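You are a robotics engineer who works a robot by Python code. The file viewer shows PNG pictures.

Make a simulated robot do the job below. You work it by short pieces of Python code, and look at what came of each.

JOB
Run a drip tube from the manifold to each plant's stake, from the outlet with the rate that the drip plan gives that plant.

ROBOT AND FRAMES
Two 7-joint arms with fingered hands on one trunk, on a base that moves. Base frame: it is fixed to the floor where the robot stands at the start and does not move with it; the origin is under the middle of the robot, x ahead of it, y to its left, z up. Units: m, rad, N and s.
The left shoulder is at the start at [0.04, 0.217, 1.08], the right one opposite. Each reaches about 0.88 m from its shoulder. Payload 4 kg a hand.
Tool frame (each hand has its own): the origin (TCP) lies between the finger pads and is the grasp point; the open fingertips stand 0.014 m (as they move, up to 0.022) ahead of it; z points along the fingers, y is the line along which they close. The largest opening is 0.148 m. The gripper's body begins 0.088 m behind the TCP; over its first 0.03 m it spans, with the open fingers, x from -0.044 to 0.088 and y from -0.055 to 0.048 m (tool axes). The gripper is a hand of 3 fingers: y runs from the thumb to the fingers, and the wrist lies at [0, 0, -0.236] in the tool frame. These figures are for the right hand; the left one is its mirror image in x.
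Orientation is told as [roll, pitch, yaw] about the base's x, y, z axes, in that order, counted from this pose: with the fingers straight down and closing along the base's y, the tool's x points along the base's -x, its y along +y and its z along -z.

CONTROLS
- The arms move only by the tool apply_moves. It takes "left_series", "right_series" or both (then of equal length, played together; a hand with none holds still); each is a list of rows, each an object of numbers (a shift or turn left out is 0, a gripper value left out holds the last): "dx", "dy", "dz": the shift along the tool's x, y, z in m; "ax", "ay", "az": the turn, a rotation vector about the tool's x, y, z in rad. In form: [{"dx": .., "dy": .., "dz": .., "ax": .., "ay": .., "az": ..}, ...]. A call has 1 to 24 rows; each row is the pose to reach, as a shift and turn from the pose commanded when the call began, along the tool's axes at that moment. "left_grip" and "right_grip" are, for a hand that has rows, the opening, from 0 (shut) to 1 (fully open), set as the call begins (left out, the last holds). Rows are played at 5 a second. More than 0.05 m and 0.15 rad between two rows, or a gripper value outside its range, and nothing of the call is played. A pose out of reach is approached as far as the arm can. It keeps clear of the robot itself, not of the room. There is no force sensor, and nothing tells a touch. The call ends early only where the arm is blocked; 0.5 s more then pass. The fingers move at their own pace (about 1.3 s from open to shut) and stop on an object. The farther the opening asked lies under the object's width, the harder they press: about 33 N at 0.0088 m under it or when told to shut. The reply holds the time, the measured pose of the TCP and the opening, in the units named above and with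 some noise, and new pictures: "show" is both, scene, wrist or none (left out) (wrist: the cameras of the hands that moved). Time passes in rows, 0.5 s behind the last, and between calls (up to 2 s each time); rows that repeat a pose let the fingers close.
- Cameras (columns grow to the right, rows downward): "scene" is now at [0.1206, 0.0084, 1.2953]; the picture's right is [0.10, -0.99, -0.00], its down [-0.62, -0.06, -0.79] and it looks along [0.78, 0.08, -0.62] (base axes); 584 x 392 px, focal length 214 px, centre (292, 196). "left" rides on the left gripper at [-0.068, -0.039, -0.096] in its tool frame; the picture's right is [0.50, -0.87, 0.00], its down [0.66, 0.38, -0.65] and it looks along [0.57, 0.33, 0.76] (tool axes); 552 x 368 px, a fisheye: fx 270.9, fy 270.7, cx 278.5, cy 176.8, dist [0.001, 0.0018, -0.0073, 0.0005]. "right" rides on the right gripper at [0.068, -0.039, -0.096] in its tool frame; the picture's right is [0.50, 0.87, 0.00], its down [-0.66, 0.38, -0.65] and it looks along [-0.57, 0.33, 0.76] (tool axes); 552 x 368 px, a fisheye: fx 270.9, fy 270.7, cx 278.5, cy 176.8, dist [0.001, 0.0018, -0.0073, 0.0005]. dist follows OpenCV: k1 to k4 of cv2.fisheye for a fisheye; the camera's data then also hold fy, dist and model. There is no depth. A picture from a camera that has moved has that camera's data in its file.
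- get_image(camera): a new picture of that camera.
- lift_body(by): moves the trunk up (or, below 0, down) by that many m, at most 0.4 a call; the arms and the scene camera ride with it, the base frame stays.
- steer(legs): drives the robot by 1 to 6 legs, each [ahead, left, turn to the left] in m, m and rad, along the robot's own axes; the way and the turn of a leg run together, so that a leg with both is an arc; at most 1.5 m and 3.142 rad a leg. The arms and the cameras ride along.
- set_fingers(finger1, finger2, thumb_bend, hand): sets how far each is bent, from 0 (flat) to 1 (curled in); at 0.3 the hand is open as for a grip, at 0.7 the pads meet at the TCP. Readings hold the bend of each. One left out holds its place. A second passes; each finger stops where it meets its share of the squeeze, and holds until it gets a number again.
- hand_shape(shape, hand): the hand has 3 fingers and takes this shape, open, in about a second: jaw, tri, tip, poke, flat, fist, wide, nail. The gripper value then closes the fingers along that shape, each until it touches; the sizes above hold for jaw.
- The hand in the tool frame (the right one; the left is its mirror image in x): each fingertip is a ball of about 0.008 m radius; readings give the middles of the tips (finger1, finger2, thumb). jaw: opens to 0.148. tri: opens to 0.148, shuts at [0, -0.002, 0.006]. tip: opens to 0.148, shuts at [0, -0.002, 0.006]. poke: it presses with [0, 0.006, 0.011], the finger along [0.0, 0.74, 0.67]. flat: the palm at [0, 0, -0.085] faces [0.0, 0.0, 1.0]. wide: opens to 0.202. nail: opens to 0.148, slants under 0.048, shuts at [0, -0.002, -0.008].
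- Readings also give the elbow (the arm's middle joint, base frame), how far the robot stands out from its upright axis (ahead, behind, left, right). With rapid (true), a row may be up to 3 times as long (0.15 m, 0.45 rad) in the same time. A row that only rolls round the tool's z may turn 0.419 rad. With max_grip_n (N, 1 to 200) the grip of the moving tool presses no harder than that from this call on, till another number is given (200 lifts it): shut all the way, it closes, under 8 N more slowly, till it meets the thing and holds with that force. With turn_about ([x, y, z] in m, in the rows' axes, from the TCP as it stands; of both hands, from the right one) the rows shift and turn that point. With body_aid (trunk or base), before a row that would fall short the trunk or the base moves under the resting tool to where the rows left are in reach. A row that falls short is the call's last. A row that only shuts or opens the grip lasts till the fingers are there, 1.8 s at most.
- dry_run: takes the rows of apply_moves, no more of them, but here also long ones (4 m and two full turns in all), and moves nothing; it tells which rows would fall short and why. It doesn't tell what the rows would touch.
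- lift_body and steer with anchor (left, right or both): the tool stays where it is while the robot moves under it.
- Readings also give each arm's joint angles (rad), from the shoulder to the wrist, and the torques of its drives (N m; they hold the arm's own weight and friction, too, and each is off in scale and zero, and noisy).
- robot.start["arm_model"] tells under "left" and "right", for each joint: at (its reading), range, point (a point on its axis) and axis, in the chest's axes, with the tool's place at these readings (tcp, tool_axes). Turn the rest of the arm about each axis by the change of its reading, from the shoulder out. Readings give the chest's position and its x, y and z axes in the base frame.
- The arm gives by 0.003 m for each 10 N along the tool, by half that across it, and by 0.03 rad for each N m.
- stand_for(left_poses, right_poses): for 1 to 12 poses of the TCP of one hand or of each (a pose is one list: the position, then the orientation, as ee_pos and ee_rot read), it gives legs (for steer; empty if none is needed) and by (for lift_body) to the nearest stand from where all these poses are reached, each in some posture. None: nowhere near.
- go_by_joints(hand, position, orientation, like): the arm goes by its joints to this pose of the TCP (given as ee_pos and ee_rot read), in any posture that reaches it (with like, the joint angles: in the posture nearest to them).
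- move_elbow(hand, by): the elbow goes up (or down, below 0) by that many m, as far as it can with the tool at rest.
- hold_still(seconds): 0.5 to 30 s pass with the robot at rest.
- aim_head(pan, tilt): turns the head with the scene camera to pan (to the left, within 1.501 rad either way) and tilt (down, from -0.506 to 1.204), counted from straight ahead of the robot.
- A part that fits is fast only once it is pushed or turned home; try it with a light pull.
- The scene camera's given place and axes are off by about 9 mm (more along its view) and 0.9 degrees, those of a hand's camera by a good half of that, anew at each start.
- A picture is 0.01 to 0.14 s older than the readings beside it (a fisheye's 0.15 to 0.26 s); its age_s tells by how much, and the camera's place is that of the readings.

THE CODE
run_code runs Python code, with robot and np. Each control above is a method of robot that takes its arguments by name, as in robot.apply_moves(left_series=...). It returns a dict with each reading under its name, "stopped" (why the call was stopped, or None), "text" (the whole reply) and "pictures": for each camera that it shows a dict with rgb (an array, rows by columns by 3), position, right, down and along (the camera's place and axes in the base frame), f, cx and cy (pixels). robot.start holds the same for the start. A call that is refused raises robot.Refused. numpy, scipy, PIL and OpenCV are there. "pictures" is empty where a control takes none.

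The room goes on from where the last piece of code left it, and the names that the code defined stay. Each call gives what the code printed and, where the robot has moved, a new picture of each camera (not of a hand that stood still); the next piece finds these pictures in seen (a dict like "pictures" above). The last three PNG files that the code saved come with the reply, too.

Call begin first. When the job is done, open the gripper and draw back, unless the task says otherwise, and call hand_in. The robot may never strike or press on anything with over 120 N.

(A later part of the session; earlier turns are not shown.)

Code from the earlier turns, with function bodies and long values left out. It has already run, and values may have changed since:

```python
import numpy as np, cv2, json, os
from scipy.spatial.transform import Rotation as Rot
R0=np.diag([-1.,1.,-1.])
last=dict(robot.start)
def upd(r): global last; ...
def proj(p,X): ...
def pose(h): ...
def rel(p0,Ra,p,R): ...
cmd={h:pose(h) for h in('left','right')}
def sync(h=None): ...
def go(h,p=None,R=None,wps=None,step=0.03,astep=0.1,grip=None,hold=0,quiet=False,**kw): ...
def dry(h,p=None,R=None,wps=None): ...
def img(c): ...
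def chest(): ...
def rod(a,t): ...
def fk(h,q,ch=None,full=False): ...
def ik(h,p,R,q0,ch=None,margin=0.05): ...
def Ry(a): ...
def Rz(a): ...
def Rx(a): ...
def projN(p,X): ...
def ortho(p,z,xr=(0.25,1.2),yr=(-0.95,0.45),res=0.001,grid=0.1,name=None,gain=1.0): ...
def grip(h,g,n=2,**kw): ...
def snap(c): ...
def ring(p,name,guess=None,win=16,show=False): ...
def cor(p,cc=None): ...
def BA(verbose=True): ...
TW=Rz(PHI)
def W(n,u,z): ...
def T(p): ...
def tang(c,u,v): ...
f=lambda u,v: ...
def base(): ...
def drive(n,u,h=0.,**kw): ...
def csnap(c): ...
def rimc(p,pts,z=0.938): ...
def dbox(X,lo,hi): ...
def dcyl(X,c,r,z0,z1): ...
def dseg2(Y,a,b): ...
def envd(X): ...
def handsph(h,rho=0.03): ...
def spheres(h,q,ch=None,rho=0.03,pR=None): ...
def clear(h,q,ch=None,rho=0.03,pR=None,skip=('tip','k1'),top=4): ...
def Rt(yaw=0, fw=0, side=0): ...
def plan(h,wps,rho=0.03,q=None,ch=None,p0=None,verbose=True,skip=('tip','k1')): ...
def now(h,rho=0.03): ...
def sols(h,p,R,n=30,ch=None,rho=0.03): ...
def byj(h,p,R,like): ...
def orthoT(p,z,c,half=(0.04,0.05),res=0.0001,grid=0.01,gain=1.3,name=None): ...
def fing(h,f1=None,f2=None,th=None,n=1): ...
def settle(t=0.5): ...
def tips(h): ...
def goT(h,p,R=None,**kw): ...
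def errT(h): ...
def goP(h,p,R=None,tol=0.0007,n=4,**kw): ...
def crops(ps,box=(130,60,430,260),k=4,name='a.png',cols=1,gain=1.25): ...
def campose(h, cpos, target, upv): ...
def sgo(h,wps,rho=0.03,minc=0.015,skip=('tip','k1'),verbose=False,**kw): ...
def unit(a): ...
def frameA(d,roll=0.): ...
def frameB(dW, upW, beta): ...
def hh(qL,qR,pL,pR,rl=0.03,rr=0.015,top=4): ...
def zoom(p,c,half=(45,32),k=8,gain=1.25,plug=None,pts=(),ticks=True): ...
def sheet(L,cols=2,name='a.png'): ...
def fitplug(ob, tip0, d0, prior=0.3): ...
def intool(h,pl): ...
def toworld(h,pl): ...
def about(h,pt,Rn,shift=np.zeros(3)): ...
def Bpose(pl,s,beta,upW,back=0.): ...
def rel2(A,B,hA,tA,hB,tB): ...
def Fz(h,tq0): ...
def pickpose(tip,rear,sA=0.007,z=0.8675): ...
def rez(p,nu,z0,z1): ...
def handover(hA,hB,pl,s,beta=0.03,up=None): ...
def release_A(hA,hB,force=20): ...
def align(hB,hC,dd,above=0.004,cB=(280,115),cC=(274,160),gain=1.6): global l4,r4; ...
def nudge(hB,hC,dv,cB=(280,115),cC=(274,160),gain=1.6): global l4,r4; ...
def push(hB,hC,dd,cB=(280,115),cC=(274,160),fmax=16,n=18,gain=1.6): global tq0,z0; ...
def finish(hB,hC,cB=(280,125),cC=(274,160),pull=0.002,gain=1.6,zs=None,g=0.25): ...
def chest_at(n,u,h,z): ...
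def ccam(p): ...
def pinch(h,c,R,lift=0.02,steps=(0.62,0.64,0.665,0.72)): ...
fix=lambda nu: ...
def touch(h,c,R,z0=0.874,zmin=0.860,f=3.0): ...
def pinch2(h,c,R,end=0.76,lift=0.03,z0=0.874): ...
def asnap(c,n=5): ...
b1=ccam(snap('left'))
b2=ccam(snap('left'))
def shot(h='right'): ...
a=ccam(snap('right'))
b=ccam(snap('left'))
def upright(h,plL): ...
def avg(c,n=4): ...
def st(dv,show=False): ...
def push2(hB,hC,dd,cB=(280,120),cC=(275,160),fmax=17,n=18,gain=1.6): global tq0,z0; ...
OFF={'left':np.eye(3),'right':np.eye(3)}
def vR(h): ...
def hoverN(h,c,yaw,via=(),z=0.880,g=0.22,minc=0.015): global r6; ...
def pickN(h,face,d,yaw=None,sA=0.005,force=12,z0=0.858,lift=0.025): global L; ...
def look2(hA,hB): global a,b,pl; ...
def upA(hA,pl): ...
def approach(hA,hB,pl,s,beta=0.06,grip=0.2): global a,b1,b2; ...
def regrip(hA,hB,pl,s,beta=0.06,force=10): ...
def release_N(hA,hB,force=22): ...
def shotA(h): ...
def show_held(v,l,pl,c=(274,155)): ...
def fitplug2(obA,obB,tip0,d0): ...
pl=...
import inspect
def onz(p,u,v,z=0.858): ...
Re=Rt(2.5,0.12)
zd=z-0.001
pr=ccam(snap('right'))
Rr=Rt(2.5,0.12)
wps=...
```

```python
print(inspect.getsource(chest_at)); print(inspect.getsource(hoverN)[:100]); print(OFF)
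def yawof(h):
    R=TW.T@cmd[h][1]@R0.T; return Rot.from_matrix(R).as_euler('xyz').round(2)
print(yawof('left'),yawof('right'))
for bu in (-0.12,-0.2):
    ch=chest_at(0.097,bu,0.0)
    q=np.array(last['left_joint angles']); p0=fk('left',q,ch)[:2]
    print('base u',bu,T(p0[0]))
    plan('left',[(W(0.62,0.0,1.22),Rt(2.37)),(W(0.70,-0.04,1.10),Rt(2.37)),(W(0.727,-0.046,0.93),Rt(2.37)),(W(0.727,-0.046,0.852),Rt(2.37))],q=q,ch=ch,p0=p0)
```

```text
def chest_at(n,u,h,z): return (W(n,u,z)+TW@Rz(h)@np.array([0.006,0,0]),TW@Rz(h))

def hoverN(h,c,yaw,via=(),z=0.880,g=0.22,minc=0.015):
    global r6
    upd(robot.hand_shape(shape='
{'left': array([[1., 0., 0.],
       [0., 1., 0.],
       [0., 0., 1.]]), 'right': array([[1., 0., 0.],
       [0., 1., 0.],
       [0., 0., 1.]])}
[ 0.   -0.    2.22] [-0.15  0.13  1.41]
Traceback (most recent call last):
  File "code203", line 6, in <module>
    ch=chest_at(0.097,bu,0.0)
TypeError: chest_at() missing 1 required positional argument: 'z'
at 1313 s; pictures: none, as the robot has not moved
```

```python
for bu in (-0.12,-0.2,-0.26):
    ch=chest_at(0.097,bu,0.0,1.32)
    q=np.array(last['left_joint angles']); p0=fk('left',q,ch)[:2]
    print('base u',bu,T(p0[0]))
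    plan('left',[(W(0.62,-0.02,1.22),Rt(2.37)),(W(0.70,-0.05,1.10),Rt(2.37)),(W(0.727,-0.046,0.93),Rt(2.37)),(W(0.727,-0.046,0.852),Rt(2.37))],q=q,ch=ch,p0=p0)
```

```text
base u -0.12 [0.4654 0.116  1.2891]
[ 0.62 -0.02  1.22] ik 0.000 q [ 2.02  0.38 -1.87  1.51 -1.7   1.79  1.29] elb [0.46 0.21 1.47] 
   way [(0.112, 'tank', 'k2'), (0.178, 'sign', 'k2'), (0.205, 'ivy_plant', 'k2')] end [(0.112, 'tank', 'k2'), (0.178, 'sign', 'k2')]
[ 0.7  -0.05  1.1 ] ik 0.000 q [ 1.76  0.19 -1.93  1.11 -1.75  1.65  1.16] elb [0.5  0.14 1.38] 
   way [(0.068, 'tank', 'k2'), (0.132, 'ivy_plant', 'k2'), (0.144, 'fern_plant', 'k2')] end [(0.068, 'tank', 'k2'), (0.132, 'ivy_plant', 'k2')]
[ 0.727 -0.046  0.93 ] ik 0.000 q [ 1.42  0.05 -1.95  0.71 -1.78  1.44  1.03] elb [0.5  0.09 1.26] 
   way [(0.044, 'tank', 'wrist'), (0.083, 'fern', 'k2'), (0.101, 'fern_plant', 'k2')] end [(0.044, 'tank', 'wrist'), (0.083, 'fern', 'k2')]
[ 0.727 -0.046  0.852] ik 0.002 q [ 1.22 -0.14 -1.92  0.2  -1.75  1.39  0.76] elb [0.47 0.02 1.19] 
   way [(0.027, 'table', 'k2'), (0.045, 'tank', 'wrist'), (0.061, 'ivy_plant', 'fore2')] end [(0.027, 'table', 'k2'), (0.045, 'tank', 'wrist')]
base u -0.2 [0.4654 0.036  1.2891]
[ 0.62 -0.02  1.22] ik 0.000 q [ 2.05  0.55 -1.92  1.57 -1.73  1.81  1.16] elb [0.43 0.19 1.46] 
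   way [(0.112, 'tank', 'k2'), (0.178, 'sign', 'k2'), (0.205, 'ivy_plant', 'k2')] end [(0.112, 'tank', 'k2'), (0.178, 'sign', 'k2')]
[ 0.7  -0.05  1.1 ] ik 0.000 q [ 1.78  0.37 -1.94  1.21 -1.77  1.64  1.09] elb [0.48 0.12 1.38] 
   way [(0.068, 'tank', 'k2'), (0.132, 'ivy_plant', 'k2'), (0.144, 'fern_plant', 'k2')] end [(0.068, 'tank', 'k2'), (0.132, 'ivy_plant', 'k2')]
[ 0.727 -0.046  0.93 ] ik 0.000 q [ 1.44  0.24 -1.94  0.85 -1.8   1.41  1.  ] elb [0.5  0.08 1.26] 
   way [(0.044, 'tank', 'wrist'), (0.083, 'fern', 'k2'), (0.101, 'fern_plant', 'k2')] end [(0.044, 'tank', 'wrist'), (0.083, 'fern', 'k2')]
[ 0.727 -0.046  0.852] ik 0.000 q [ 1.27  0.12 -1.92  0.55 -1.77  1.32  0.87] elb [0.49 0.03 1.2 ] 
   way [(0.027, 'table', 'k2'), (0.044, 'tank', 'wrist'), (0.072, 'ivy_plant', 'fore2')] end [(0.027, 'table', 'k2'), (0.044, 'tank', 'wrist')]
base u -0.26 [ 0.4654 -0.024   1.2891]
[ 0.62 -0.02  1.22] ik 0.000 q [ 2.08  0.67 -1.97  1.58 -1.75  1.83  1.04] elb [0.41 0.16 1.46] 
   way [(0.112, 'tank', 'k2'), (0.178, 'sign', 'k2'), (0.205, 'ivy_plant', 'k2')] end [(0.112, 'tank', 'k2'), (0.178, 'sign', 'k2')]
[ 0.7  -0.05  1.1 ] ik 0.000 q [ 1.79  0.48 -1.96  1.24 -1.78  1.64  1.  ] elb [0.47 0.1  1.38] 
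   way [(0.068, 'tank', 'k2'), (0.132, 'ivy_plant', 'k2'), (0.144, 'fern_plant', 'k2')] end [(0.068, 'tank', 'k2'), (0.132, 'ivy_plant', 'k2')]
[ 0.727 -0.046  0.93 ] ik 0.000 q [ 1.45  0.35 -1.94  0.88 -1.79  1.39  0.92] elb [0.49 0.06 1.27] 
   way [(0.044, 'tank', 'wrist'), (0.083, 'fern', 'k2'), (0.101, 'fern_plant', 'k2')] end [(0.044, 'tank', 'wrist'), (0.083, 'fern', 'k2')]
[ 0.727 -0.046  0.852] ik 0.000 q [ 1.28  0.24 -1.91  0.6  -1.76  1.3   0.8 ] elb [0.48 0.02 1.21] 
   way [(0.027, 'table', 'k2'), (0.044, 'tank', 'wrist'), (0.073, 'ivy_plant', 'fore2')] end [(0.027, 'table', 'k2'), (0.044, 'tank', 'wrist')]
at 1313 s; pictures: none, as the robot has not moved
```

```python
ch=chest_at(0.097,-0.18,0.0,1.32)
q=np.array(last['right_joint angles']); p0=fk('right',q,ch)[:2]
H=(0.63,0.0,1.21)
RA=frameA([0.12,0.98,-0.12]); RB=frameB(-RA[:,1],-RA[:,2],0.06); pw=W(*H)+RA[:,2]*(-0.01)+RA[:,1]*0.11+[0,0,0.005]
print(T(p0[0]),T(pw))
wpsB=[(W(0.50,-0.50,1.21),Rt(2.99)),(W(0.58,-0.33,1.21),TW@Rx(0.7)@TW.T@Rt(2.99)),(pw-RB[:,2]*0.08,RB),(pw,RB),(pw+RB[:,2]*0.085,RB)]
plan('right',wpsB,q=q,ch=ch,p0=p0)
drive(0.097,-0.18,0.0)
```

```text
[ 0.3872 -0.6245  1.227 ] [ 0.6169 -0.1072  1.2382]
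[ 0.5  -0.5   1.21] ik 0.000 q [ 1.78  1.09 -1.42  2.04 -2.17  2.31 -1.29] elb [ 0.33 -0.71  1.37] 
   way [(0.118, 'sign', 'k2'), (0.186, 'strut', 'k2'), (0.313, 'mint_plant', 'k2')] end [(0.118, 'sign', 'k2'), (0.186, 'strut', 'k2')]
[ 0.58 -0.33  1.21] ik 0.000 q [ 1.33  0.86 -0.98  1.79 -1.74  1.73 -1.02] elb [ 0.39 -0.66  1.28] 
   way [(0.098, 'sign', 'k2'), (0.205, 'strut', 'k2'), (0.22, 'aloe_plant', 'k2')] end [(0.098, 'sign', 'k2'), (0.205, 'strut', 'k2')]
[ 0.6073 -0.1853  1.2526] ik 0.000 q [ 0.92  0.58 -0.65  1.85 -1.6   1.11 -0.89] elb [ 0.41 -0.58  1.15] 
   way [(0.029, 'sign', 'fore2'), (0.08, 'strut', 'elbow'), (0.219, 'fern_plant', 'k2')] end [(0.029, 'sign', 'fore2'), (0.08, 'strut', 'elbow')]
[ 0.6169 -0.1072  1.2382] ik 0.000 q [ 0.96  0.41 -0.75  1.79 -1.75  1.02 -0.79] elb [ 0.43 -0.52  1.14] 
   way [(0.008, 'sign', 'fore2'), (0.035, 'strut', 'elbow'), (0.205, 'ivy_plant', 'k2')] end [(0.008, 'sign', 'fore2'), (0.035, 'strut', 'elbow')]
[ 0.627  -0.0242  1.2229] ik 0.000 q [ 0.99  0.23 -0.84  1.65 -1.86  0.95 -0.75] elb [ 0.45 -0.46  1.14] 
   way [(-0.005, 'sign', 'fore2'), (0.026, 'strut', 'elbow'), (0.153, 'tank', 'k2')] end [(-0.005, 'sign', 'fore2'), (0.026, 'strut', 'elbow')]
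base [ 0.0991 -0.178   0.0059] [0.439, 0.276, 0.548, 0.65]
at 1316 s; pictures: scene, right, left
```

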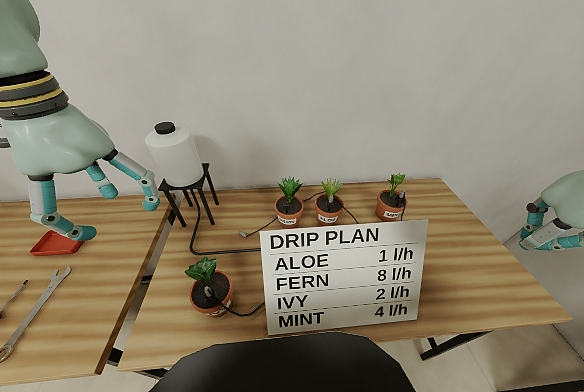

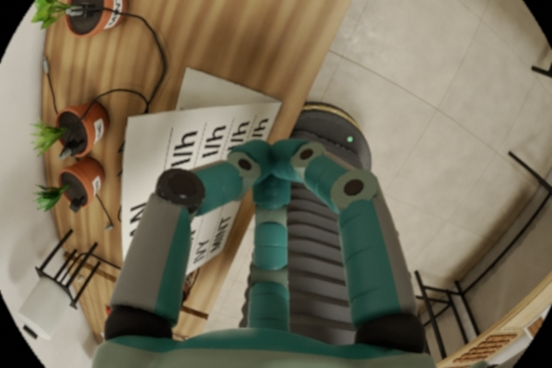

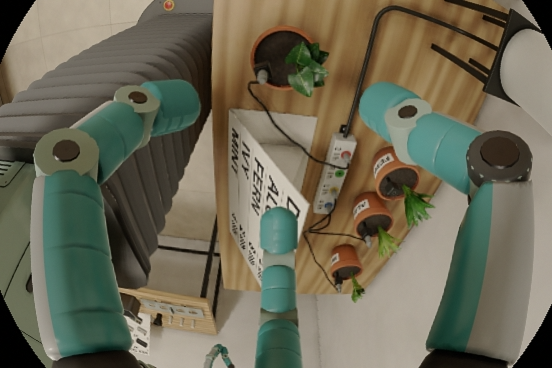

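```python
hoverN('left',(0.727,-0.047),2.37,via=[(W(0.62,-0.02,1.22),Rt(2.37)),(W(0.70,-0.05,1.10),Rt(2.37))],g=0.2)
```

```text
left [ 0.728  -0.0467  0.879 ] err [ 0.001   0.0003 -0.001 ] q [1.342, 0.141, -1.92, 0.695, -1.812, 1.36, 0.976] way (0.045, 'tank', 'wrist') now (0.045, 'tank', 'cam')
at 1328 s; pictures: scene, left, a.png
```

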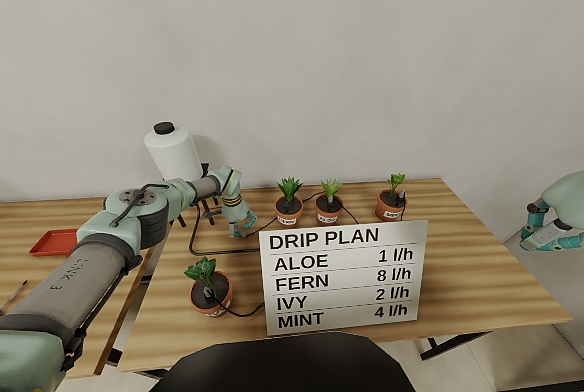

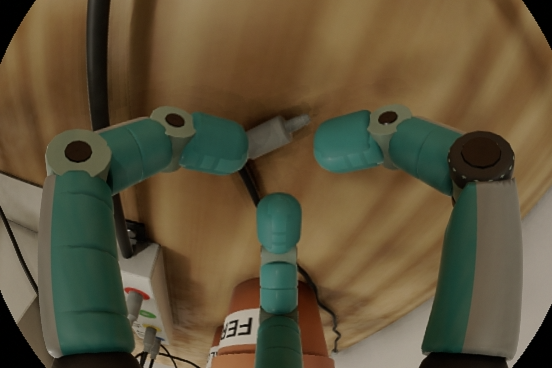

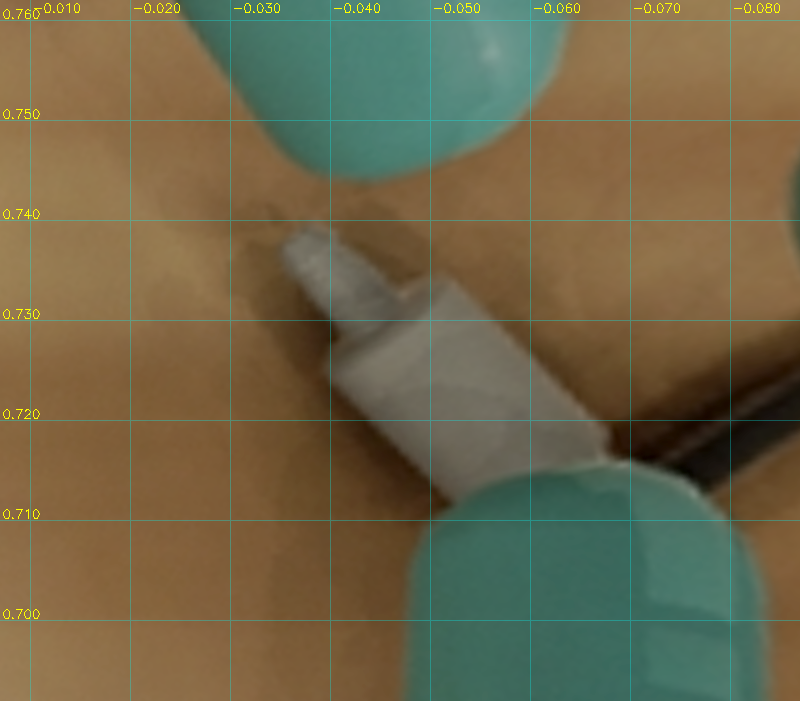

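```python
pickN('left',(0.7293,-0.0457),(0.70,0.71),sA=0.0065)
```

```text
[(0.854, 1.8), (0.853, -0.7), (0.852, 1.8), (0.851, 1.4), (0.85, 1.5), (0.849, 1.7), (0.848, 3.4), (0.847, 2.7), (0.846, 4.0), (0.845, 7.0)] [0.858  0.8577 0.8575]
0.0299 [[-0.0187, 0.0122, -0.0078], [0.0198, 0.0104, -0.0081], [-0.0005, -0.0227, -0.0078]]
0.0175 [[-0.0121, 0.0068, -0.01], [0.0134, 0.0067, -0.0113], [-0.0004, -0.0151, -0.0109]]
0.0175 [[-0.0121, 0.0068, -0.01], [0.0134, 0.0067, -0.0113], [-0.0004, -0.0151, -0.0109]]
at 1343 s; pictures: scene, left, a.png
```

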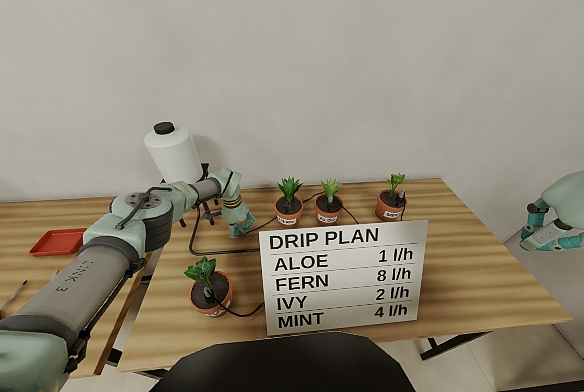

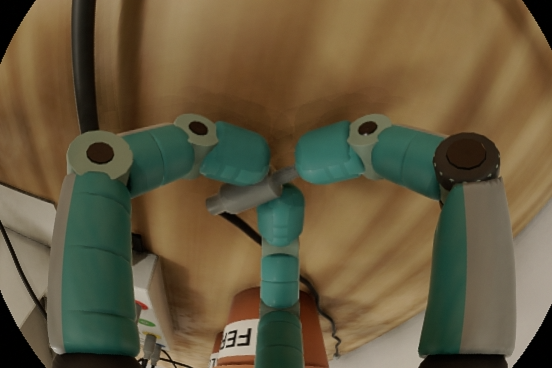

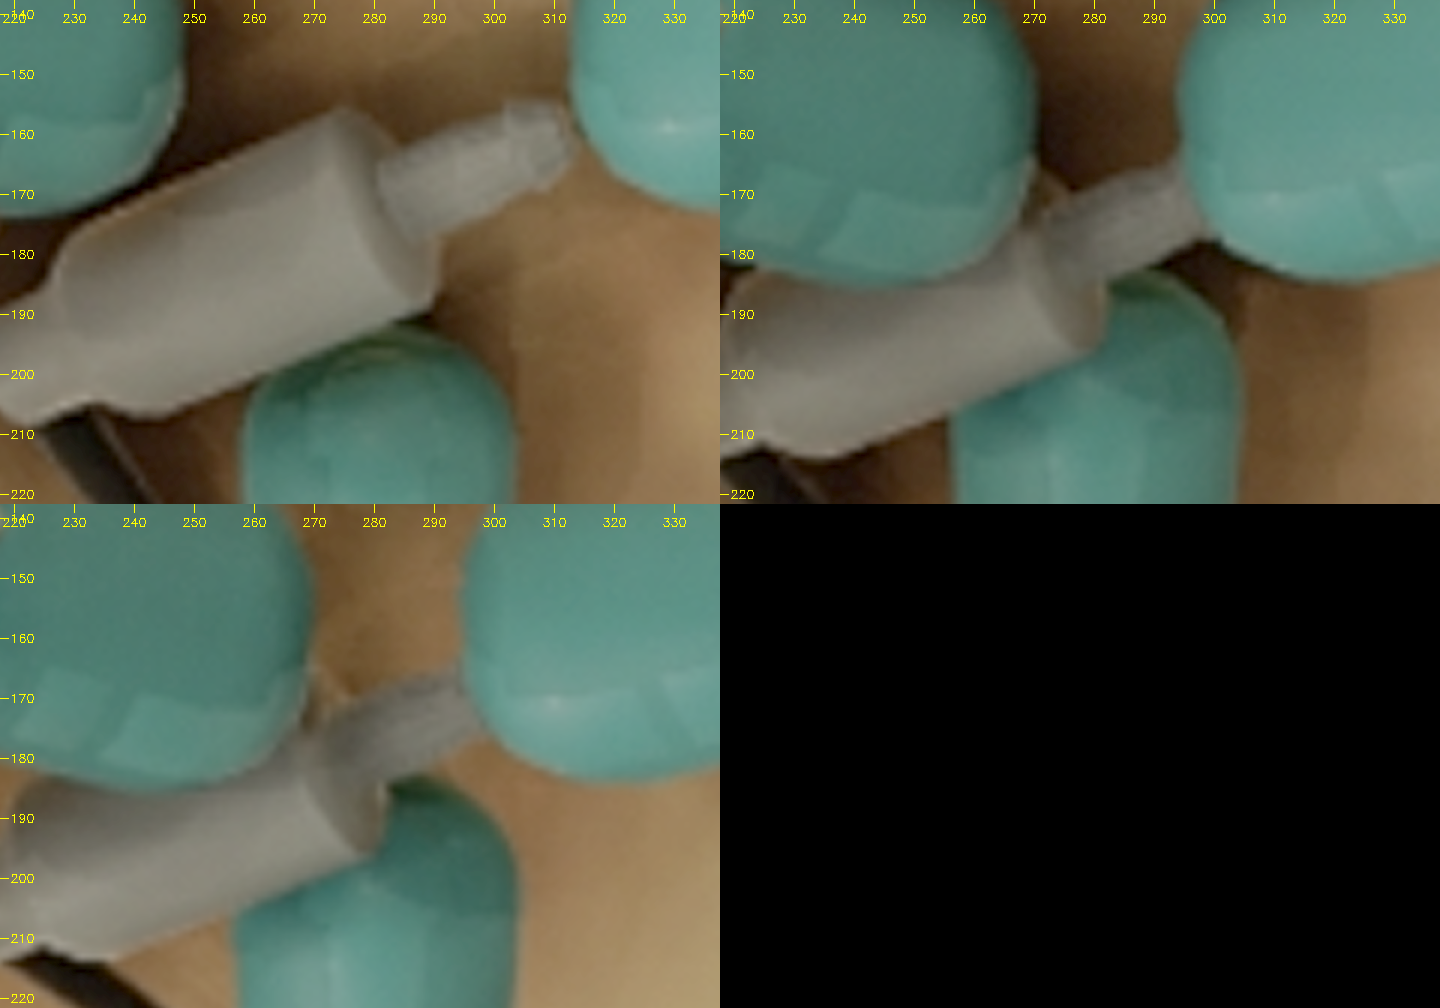

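```python
H=(0.63,0.02,1.23)
RA=frameA([0.12,0.98,-0.12]); RB=frameB(-RA[:,1],-RA[:,2],0.06); pw=W(*H)+RA[:,2]*(-0.01)+RA[:,1]*0.11+[0,0,0.005]
print(last['right_shape'])
sgo('right',[(W(0.50,-0.50,1.23),Rt(2.99)),(W(0.58,-0.33,1.25),TW@Rx(0.7)@TW.T@Rt(2.99))],grip=0.25,max_grip_n=10)
print(T(last['right_elbow']))
plan('right',[(pw-RB[:,2]*0.08,RB),(pw,RB),(pw+RB[:,2]*0.085,RB)])
```

```text
jaw
right [ 0.5802 -0.3315  1.2487] err [ 0.0002 -0.0015 -0.0013] q [1.405, 0.841, -0.932, 1.766, -1.749, 1.838, -1.009] way (0.138, 'sign', 'k2') now (0.137, 'sign', 'k2')
[ 0.4024 -0.6503  1.2916]
[ 0.6073 -0.1653  1.2726] ik 0.000 q [ 0.96  0.51 -0.61  1.85 -1.7   1.16 -0.81] elb [ 0.42 -0.56  1.15] 
   way [(0.03, 'sign', 'fore2'), (0.061, 'strut', 'elbow'), (0.223, 'table', 'elbow')] end [(0.03, 'sign', 'fore2'), (0.061, 'strut', 'elbow')]
[ 0.6169 -0.0872  1.2582] ik 0.000 q [ 0.99  0.35 -0.72  1.78 -1.84  1.08 -0.73] elb [ 0.44 -0.5   1.15] 
   way [(0.008, 'sign', 'elbow'), (0.028, 'strut', 'elbow'), (0.21, 'tank', 'k2')] end [(0.008, 'sign', 'elbow'), (0.028, 'strut', 'elbow')]
[ 0.627  -0.0042  1.2429] ik 0.000 q [ 1.01  0.16 -0.8   1.63 -1.95  1.01 -0.71] elb [ 0.46 -0.43  1.14] 
   way [(-0.006, 'sign', 'elbow'), (0.039, 'strut', 'elbow'), (0.138, 'tank', 'k2')] end [(-0.006, 'sign', 'elbow'), (0.039, 'strut', 'elbow')]
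at 1348 s; pictures: scene, right
```

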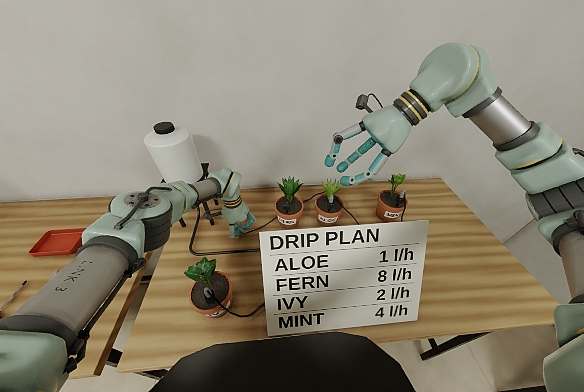

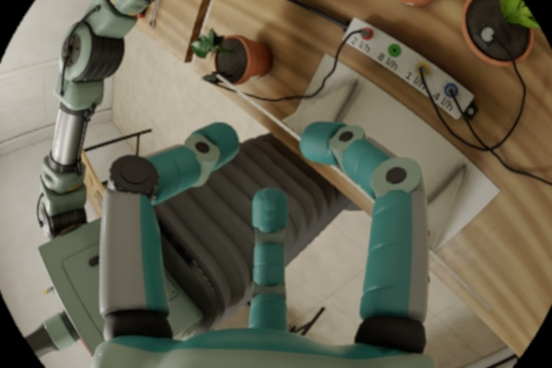

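```python
upd(robot.move_elbow(hand='right',by=0.09)); print(T(last['right_elbow']),last['right_joint angles'],errT('right'))
plan('right',[(pw-RB[:,2]*0.08,RB),(pw,RB),(pw+RB[:,2]*0.085,RB)])
```

```text
[ 0.3706 -0.6675  1.381 ] [1.822, 0.93, -1.571, 1.766, -1.325, 1.429, -1.025] [ 0.0018 -0.0014 -0.0004]
[ 0.6073 -0.1653  1.2726] ik 0.000 q [ 1.34  0.75 -1.26  1.86 -1.05  0.62 -0.95] elb [ 0.42 -0.62  1.26] 
   way [(0.106, 'sign', 'fore2'), (0.174, 'strut', 'fore2'), (0.237, 'fern_plant', 'k2')] end [(0.106, 'sign', 'fore2'), (0.174, 'strut', 'fore2')]
[ 0.6169 -0.0872  1.2582] ik 0.000 q [ 1.39  0.57 -1.37  1.79 -1.14  0.46 -0.8 ] elb [ 0.46 -0.56  1.27] 
   way [(0.087, 'sign', 'elbow'), (0.149, 'strut', 'elbow'), (0.21, 'tank', 'k2')] end [(0.087, 'sign', 'elbow'), (0.149, 'strut', 'elbow')]
[ 0.627  -0.0042  1.2429] ik 0.000 q [ 1.43  0.35 -1.46  1.64 -1.19  0.35 -0.7 ] elb [ 0.49 -0.49  1.27] 
   way [(0.08, 'sign', 'elbow'), (0.138, 'tank', 'k2'), (0.139, 'strut', 'elbow')] end [(0.08, 'sign', 'elbow'), (0.138, 'tank', 'k2')]
at 1349 s; pictures: scene
```

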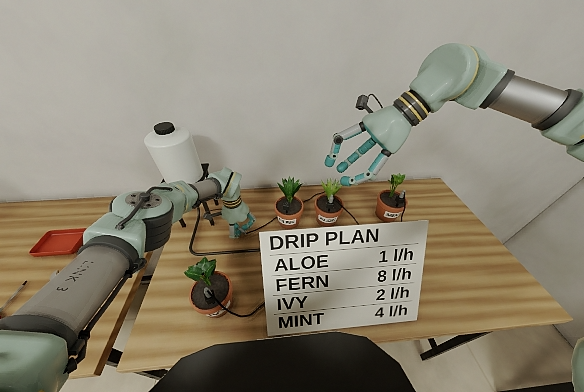

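```python
print([j['range'] for j in robot.start['arm_model']['right']['joints']] if 'joints' in robot.start['arm_model']['right'] else robot.start['arm_model']['right'].keys())
sgo('right',[(pw-RB[:,2]*0.09,RB)]); print(T(last['right_elbow']))
sgo('left',[(W(0.73,-0.045,0.95),Rt(2.5)),(W(0.73,-0.04,1.06),Rt(2.7))],step=0.015); settle()
print(last['left_fingertips'])
s_=snap('scene'); sheet([zoom(s_,(300,195),(90,60),6)],1)
```

```text
dict_keys(['at', 'range', 'point', 'axis', 'slides', 'tcp', 'tool_axes'])
right [ 0.6092 -0.178   1.274 ] err [ 0.0031 -0.003  -0.0004] q [1.351, 0.777, -1.253, 1.866, -1.026, 0.635, -0.976] way (0.109, 'sign', 'fore2') now (0.112, 'sign', 'fore2')
[ 0.4125 -0.6282  1.2716]
left [ 0.7277 -0.0395  1.0602] err [-0.0023  0.0005  0.0002] q [1.689, 0.283, -1.932, 1.035, -1.784, 1.609, 1.344] way (0.04, 'tank', 'wrist') now (0.044, 'tank', 'k2')
[[-0.0121, 0.0068, -0.01], [0.0128, 0.0069, -0.0111], [-0.0004, -0.0151, -0.0109]]
at 1356 s; pictures: scene, right, left, a.png
```

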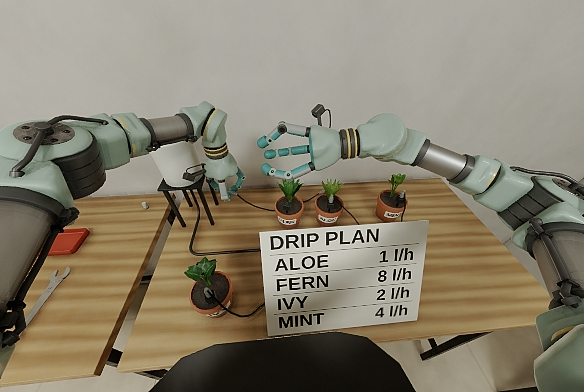

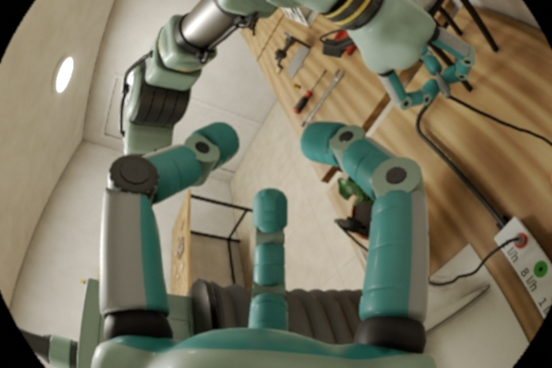

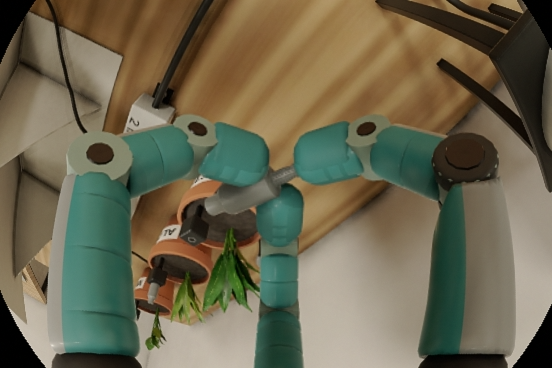

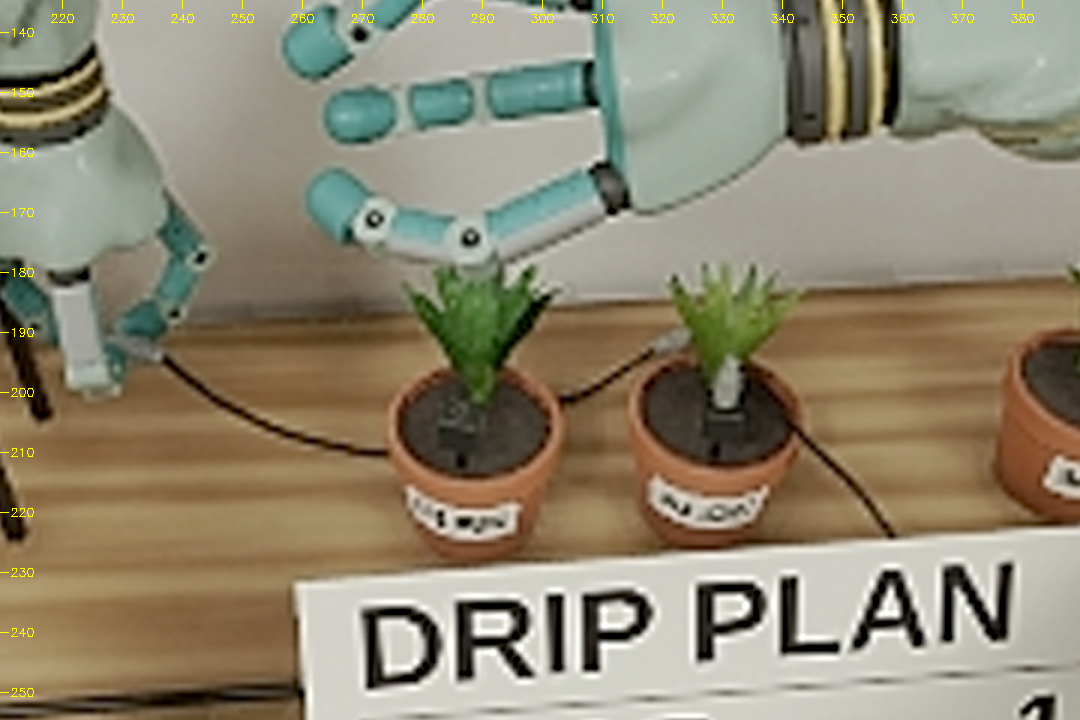

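```python
sgo('left',[(W(0.715,-0.025,1.15),Rt(2.9))],step=0.012); settle()
s1=snap('scene')
sgo('left',[(W(0.67,0.0,1.21),RA),(W(*H),RA)],step=0.012); settle()
print(last['left_fingertips'])
s_=snap('scene'); sheet([zoom(s1,(280,190),(90,60),4),zoom(s_,(280,190),(90,60),4)],2)
```

```text
left [ 0.7134 -0.0252  1.1534] err [-0.0016 -0.0002  0.0034] q [1.859, 0.34, -1.929, 1.126, -1.763, 1.759, 1.496] way (0.041, 'tank', 'k2') now (0.044, 'tank', 'k2')
left [0.6274 0.0198 1.2299] err [-0.0026 -0.0002 -0.0001] q [2.026, 0.639, -1.845, 1.524, -1.7, 1.834, 1.707] way (0.053, 'tank', 'k2') now (0.112, 'tank', 'k2')
[[-0.0121, 0.0068, -0.01], [0.0129, 0.0072, -0.01], [-0.0004, -0.0151, -0.0109]]
at 1362 s; pictures: scene, left, a.png
```

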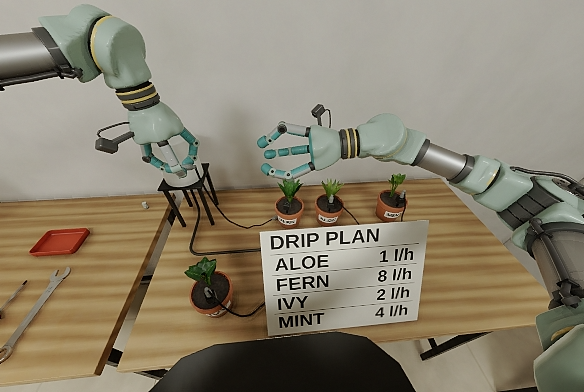

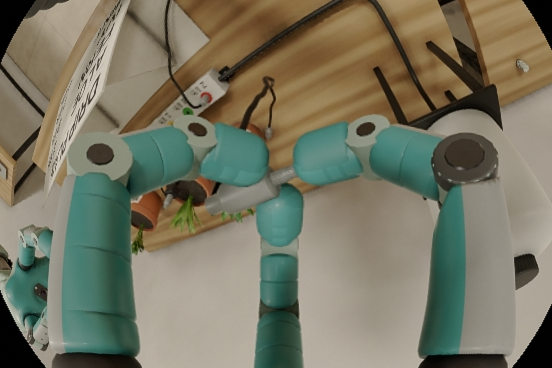

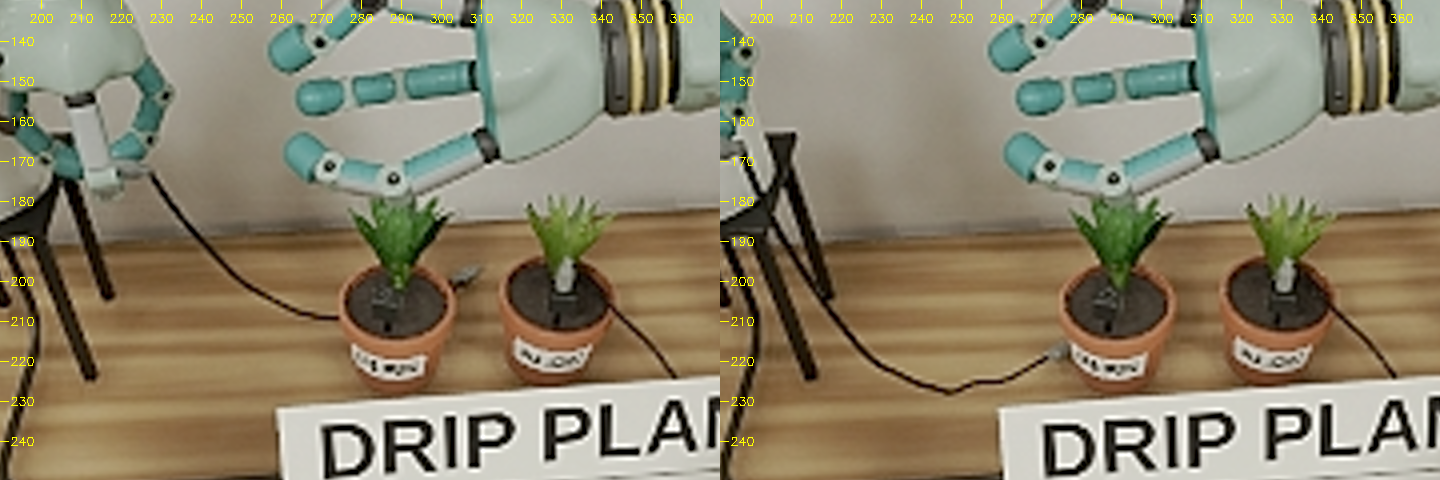

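```python
sgo('right',[(pw,RB)],step=0.02); print(T(last['right_elbow']))
look2('left','right')
```

```text
right [ 0.6178 -0.0892  1.2568] err [ 0.001  -0.002  -0.0014] q [1.415, 0.574, -1.396, 1.796, -1.105, 0.445, -0.812] way (0.089, 'sign', 'elbow') now (0.092, 'sign', 'elbow')
[ 0.4566 -0.5646  1.2758]
[[-0.0121, 0.0068, -0.01], [0.013, 0.0087, -0.0096], [-0.0004, -0.0151, -0.0109]]
at 1367 s; pictures: scene, right, a.png
```

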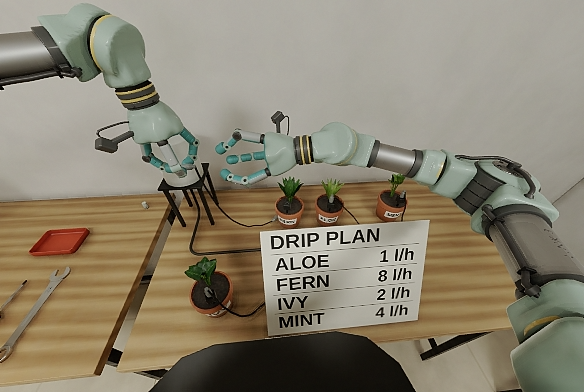

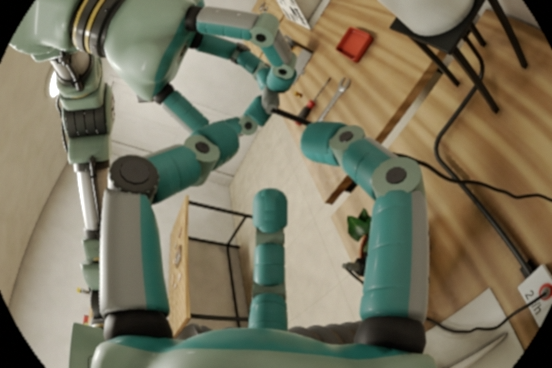

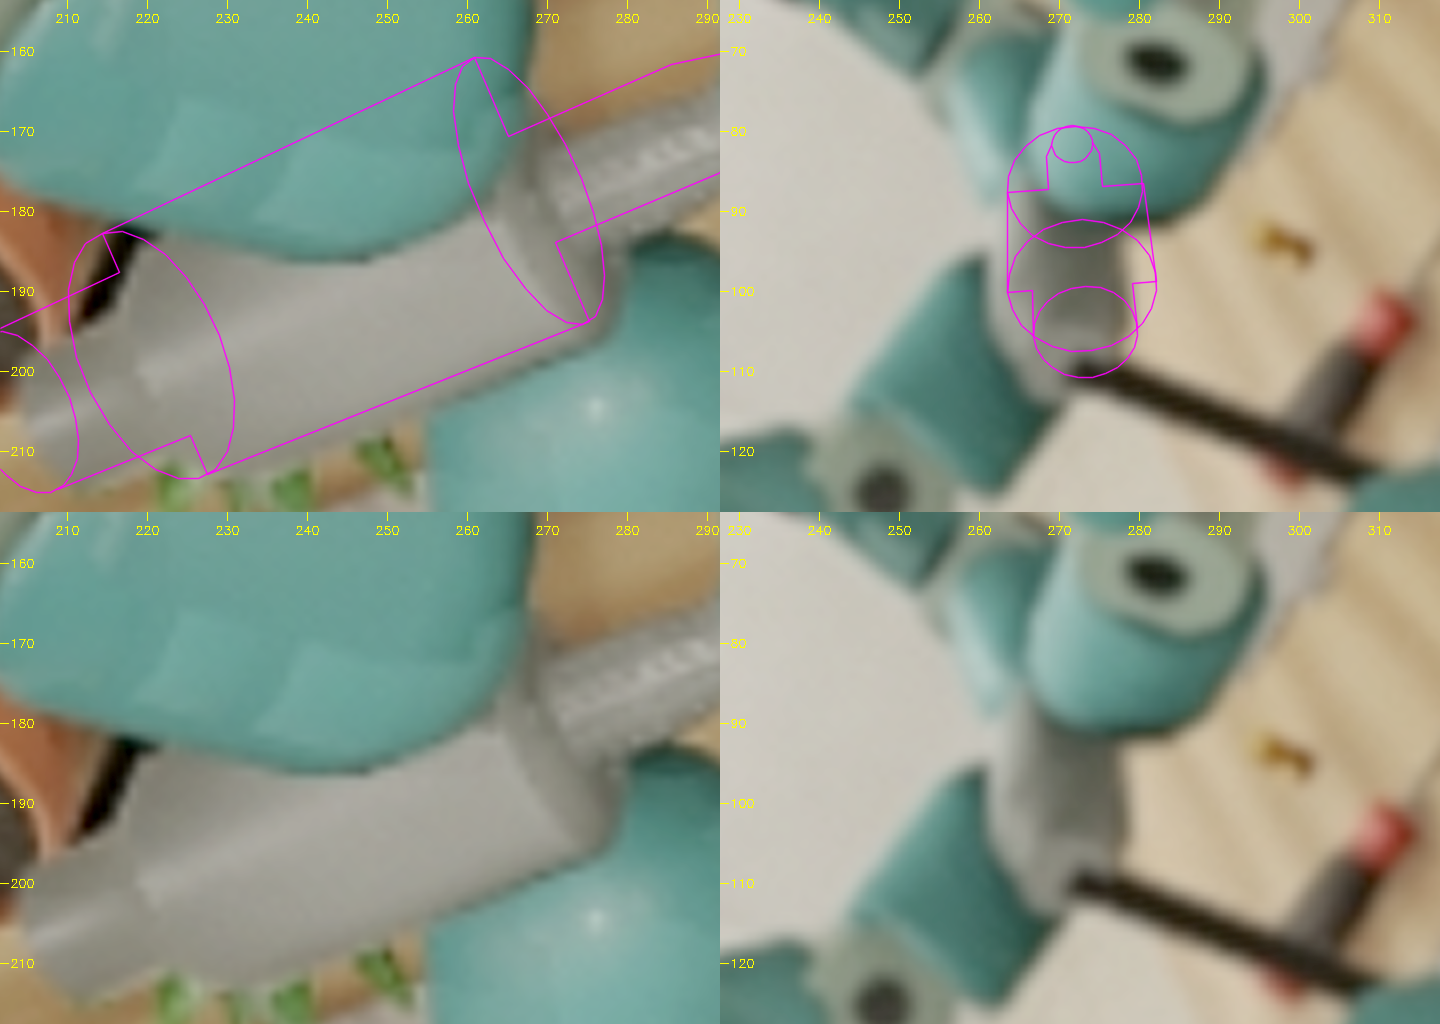

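```python
pl=fitplug([(a,.012,271,180.5),(a,.045,208,207.3),(a,.0355,225,199),(b,.045,270.5,108.5),(b,.0355,270,100.5)],*pl)
print(T(pl[0]),T(pl[1]))
approach('left','right',pl,0.028)
```

```text
res [ 0.3 -0.2 -1.9 -2.1 -2.1 -0.2  0.9 -4.8  0.6 -2.8]
[0.6313 0.0306 1.2422] [ 0.1296  0.9889 -0.0726]
right [ 0.6222 -0.0431  1.2504] err [ 0.0005 -0.0007  0.0008] q [1.391, 0.463, -1.421, 1.74, -1.131, 0.339, -0.768] way (0.072, 'sign', 'elbow') now (0.077, 'sign', 'elbow')
right [ 0.6262 -0.0136  1.2465] err [ 0.0006 -0.0007  0.0009] q [1.407, 0.386, -1.45, 1.681, -1.145, 0.305, -0.737] way (0.07, 'sign', 'elbow') now (0.077, 'sign', 'elbow')
rear px [269.8199 170.0763] [271.2909 137.5715] [[-0.0121, 0.0068, -0.01], [0.0129, 0.0076, -0.0107], [-0.0004, -0.0151, -0.0109]]
at 1370 s; pictures: scene, right, a.png
```

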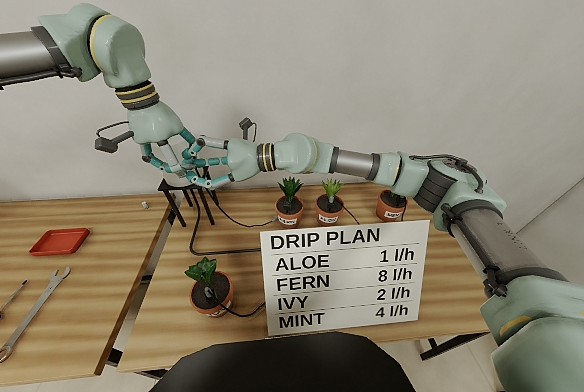

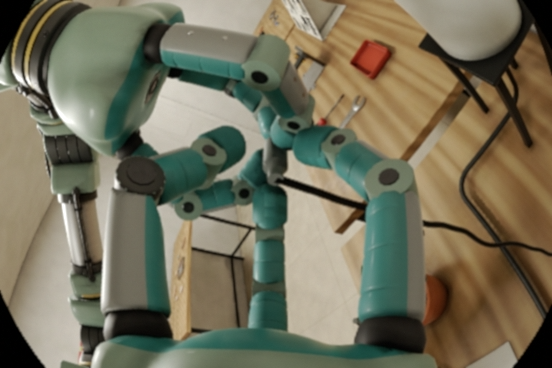

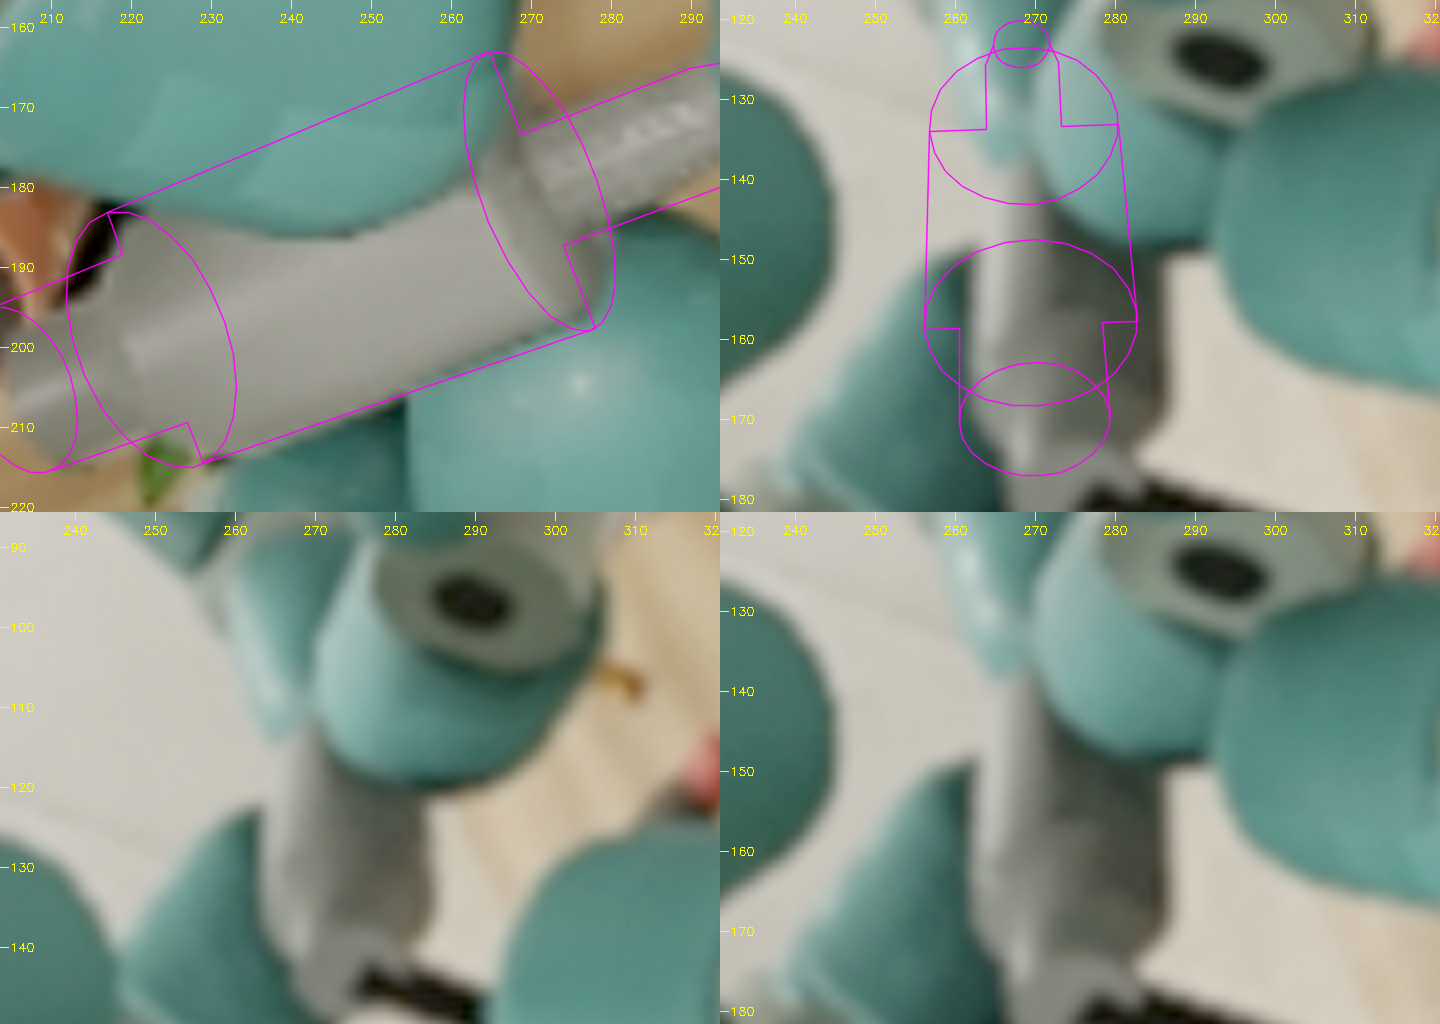

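```python
pl=fitplug2([(a,.012,271,180.5),(a,.045,208,207.3),(a,.0355,225,199)],[(b1,.045,274.5,180.5),(b1,.0355,274,166.5),(b2,.045,274.3,143.8),(b2,.0355,274,134),(b,.045,270.5,108.5)],*pl)
print(T(pl[0]),T(pl[1]))
sheet([zoom(b1,(276,160),(45,32),8,gain=1.7,plug=pl),zoom(b2,(276,125),(45,32),8,gain=1.7,plug=pl),zoom(b1,(276,160),(45,32),8,gain=1.7),zoom(b,(272,95),(45,32),8,gain=1.7,plug=pl)])
pB,RB_=Bpose(pl,0.02,0.06,upA('left',pl)); print(cmd['right'][1].T@(pB-cmd['right'][0]))
```

```text
res [ 0.3 -0.1 -0.1 -0.7 -0.5  0.8 -1.7 -1.4 -0.4  0.1 -0.5  0.4  0.5  1.1
  3.3 -0.3] off [ 0.0035  0.0029 -0.0023]
[0.6321 0.0235 1.2381] [ 0.1546  0.9769 -0.1473]
[0.0007 0.0018 0.0016]
at 1370 s; pictures: a.png
```

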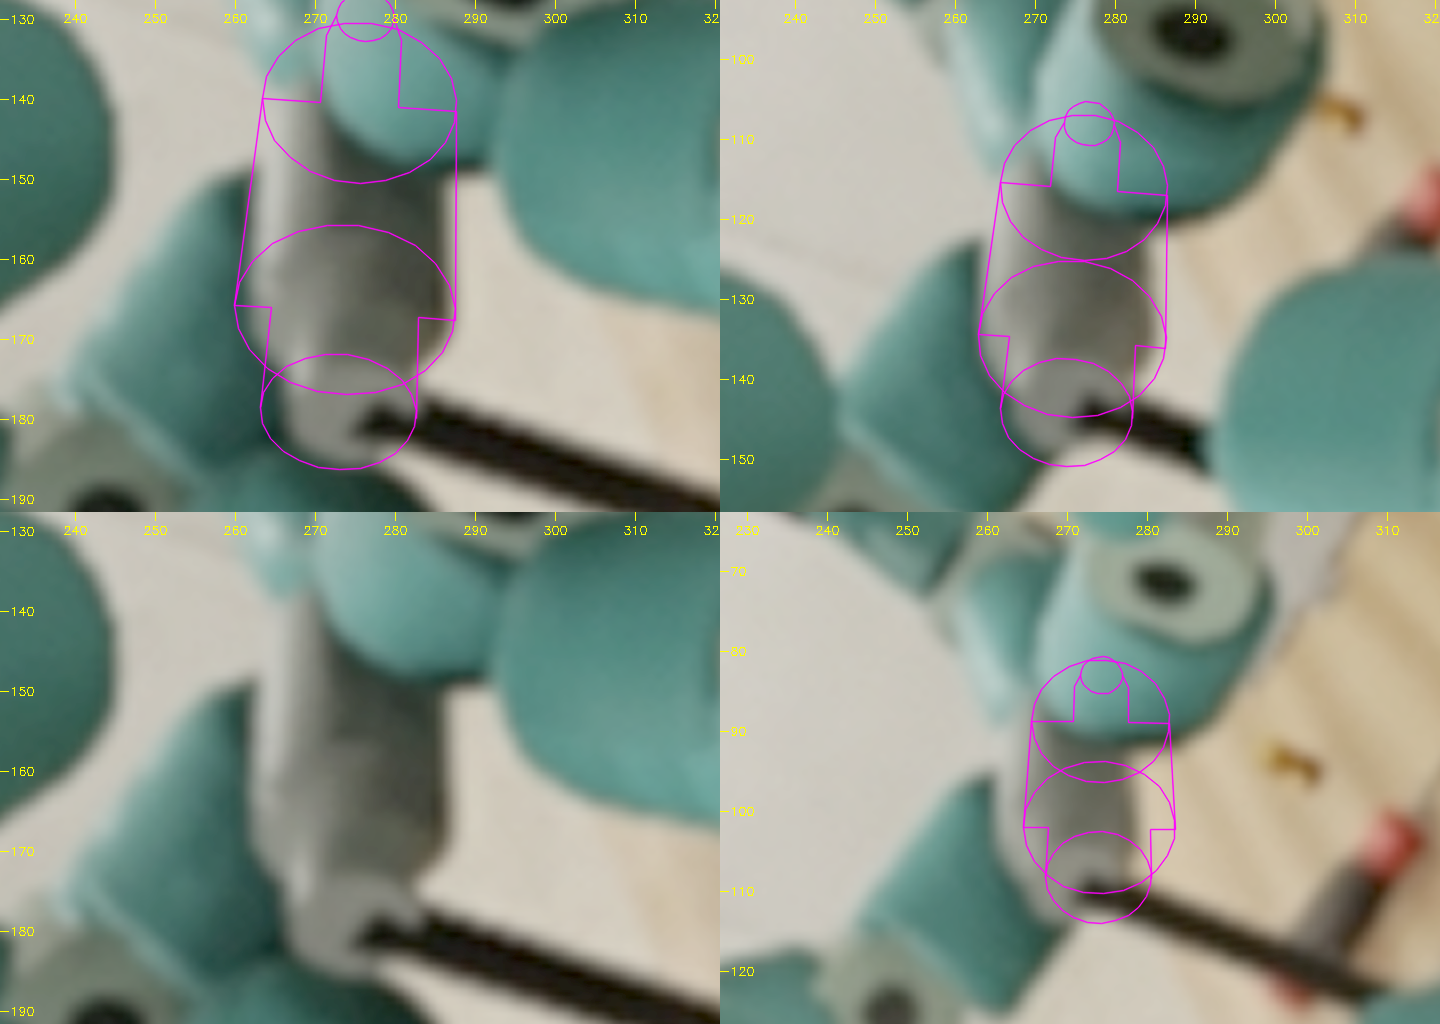

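```python
a=avg('left')
pB_,RB_=cmd['right']; tp=[pB_+RB_@np.array(t) for t in last['right_fingertips']]
print(last['right_fingertips'],[proj(a,t) for t in tp])
def circ(im,p,c,half,k,X,r):
    x0,y0=c[0]-half[0],c[1]-half[1]; d=unit(X-p['position']); e1=unit(np.cross(d,[0,0,1.])); e2=np.cross(d,e1)
    P_=np.array([(proj(p,X+r*(np.cos(t)*e1+np.sin(t)*e2))-[x0-.5,y0-.5])*k-.5 for t in np.linspace(0,6.283,30)])
    cv2.polylines(im,[P_.round().astype(np.int32)],True,(255,255,0),1,cv2.LINE_AA)
im=zoom(a,(225,205),(100,75),6,gain=1.5)
for t in tp: circ(im,a,(225,205),(100,75),6,t,0.008)
sheet([im],1)
```

```text
[[0.0185, 0.0114, 0.0056], [-0.0199, 0.0104, 0.006], [-0.0006, -0.022, 0.0058]] [array([244.6058, 207.2518]), array([193.9228, 152.6972]), array([207.9729, 242.151 ])]
at 1370 s; pictures: a.png
```

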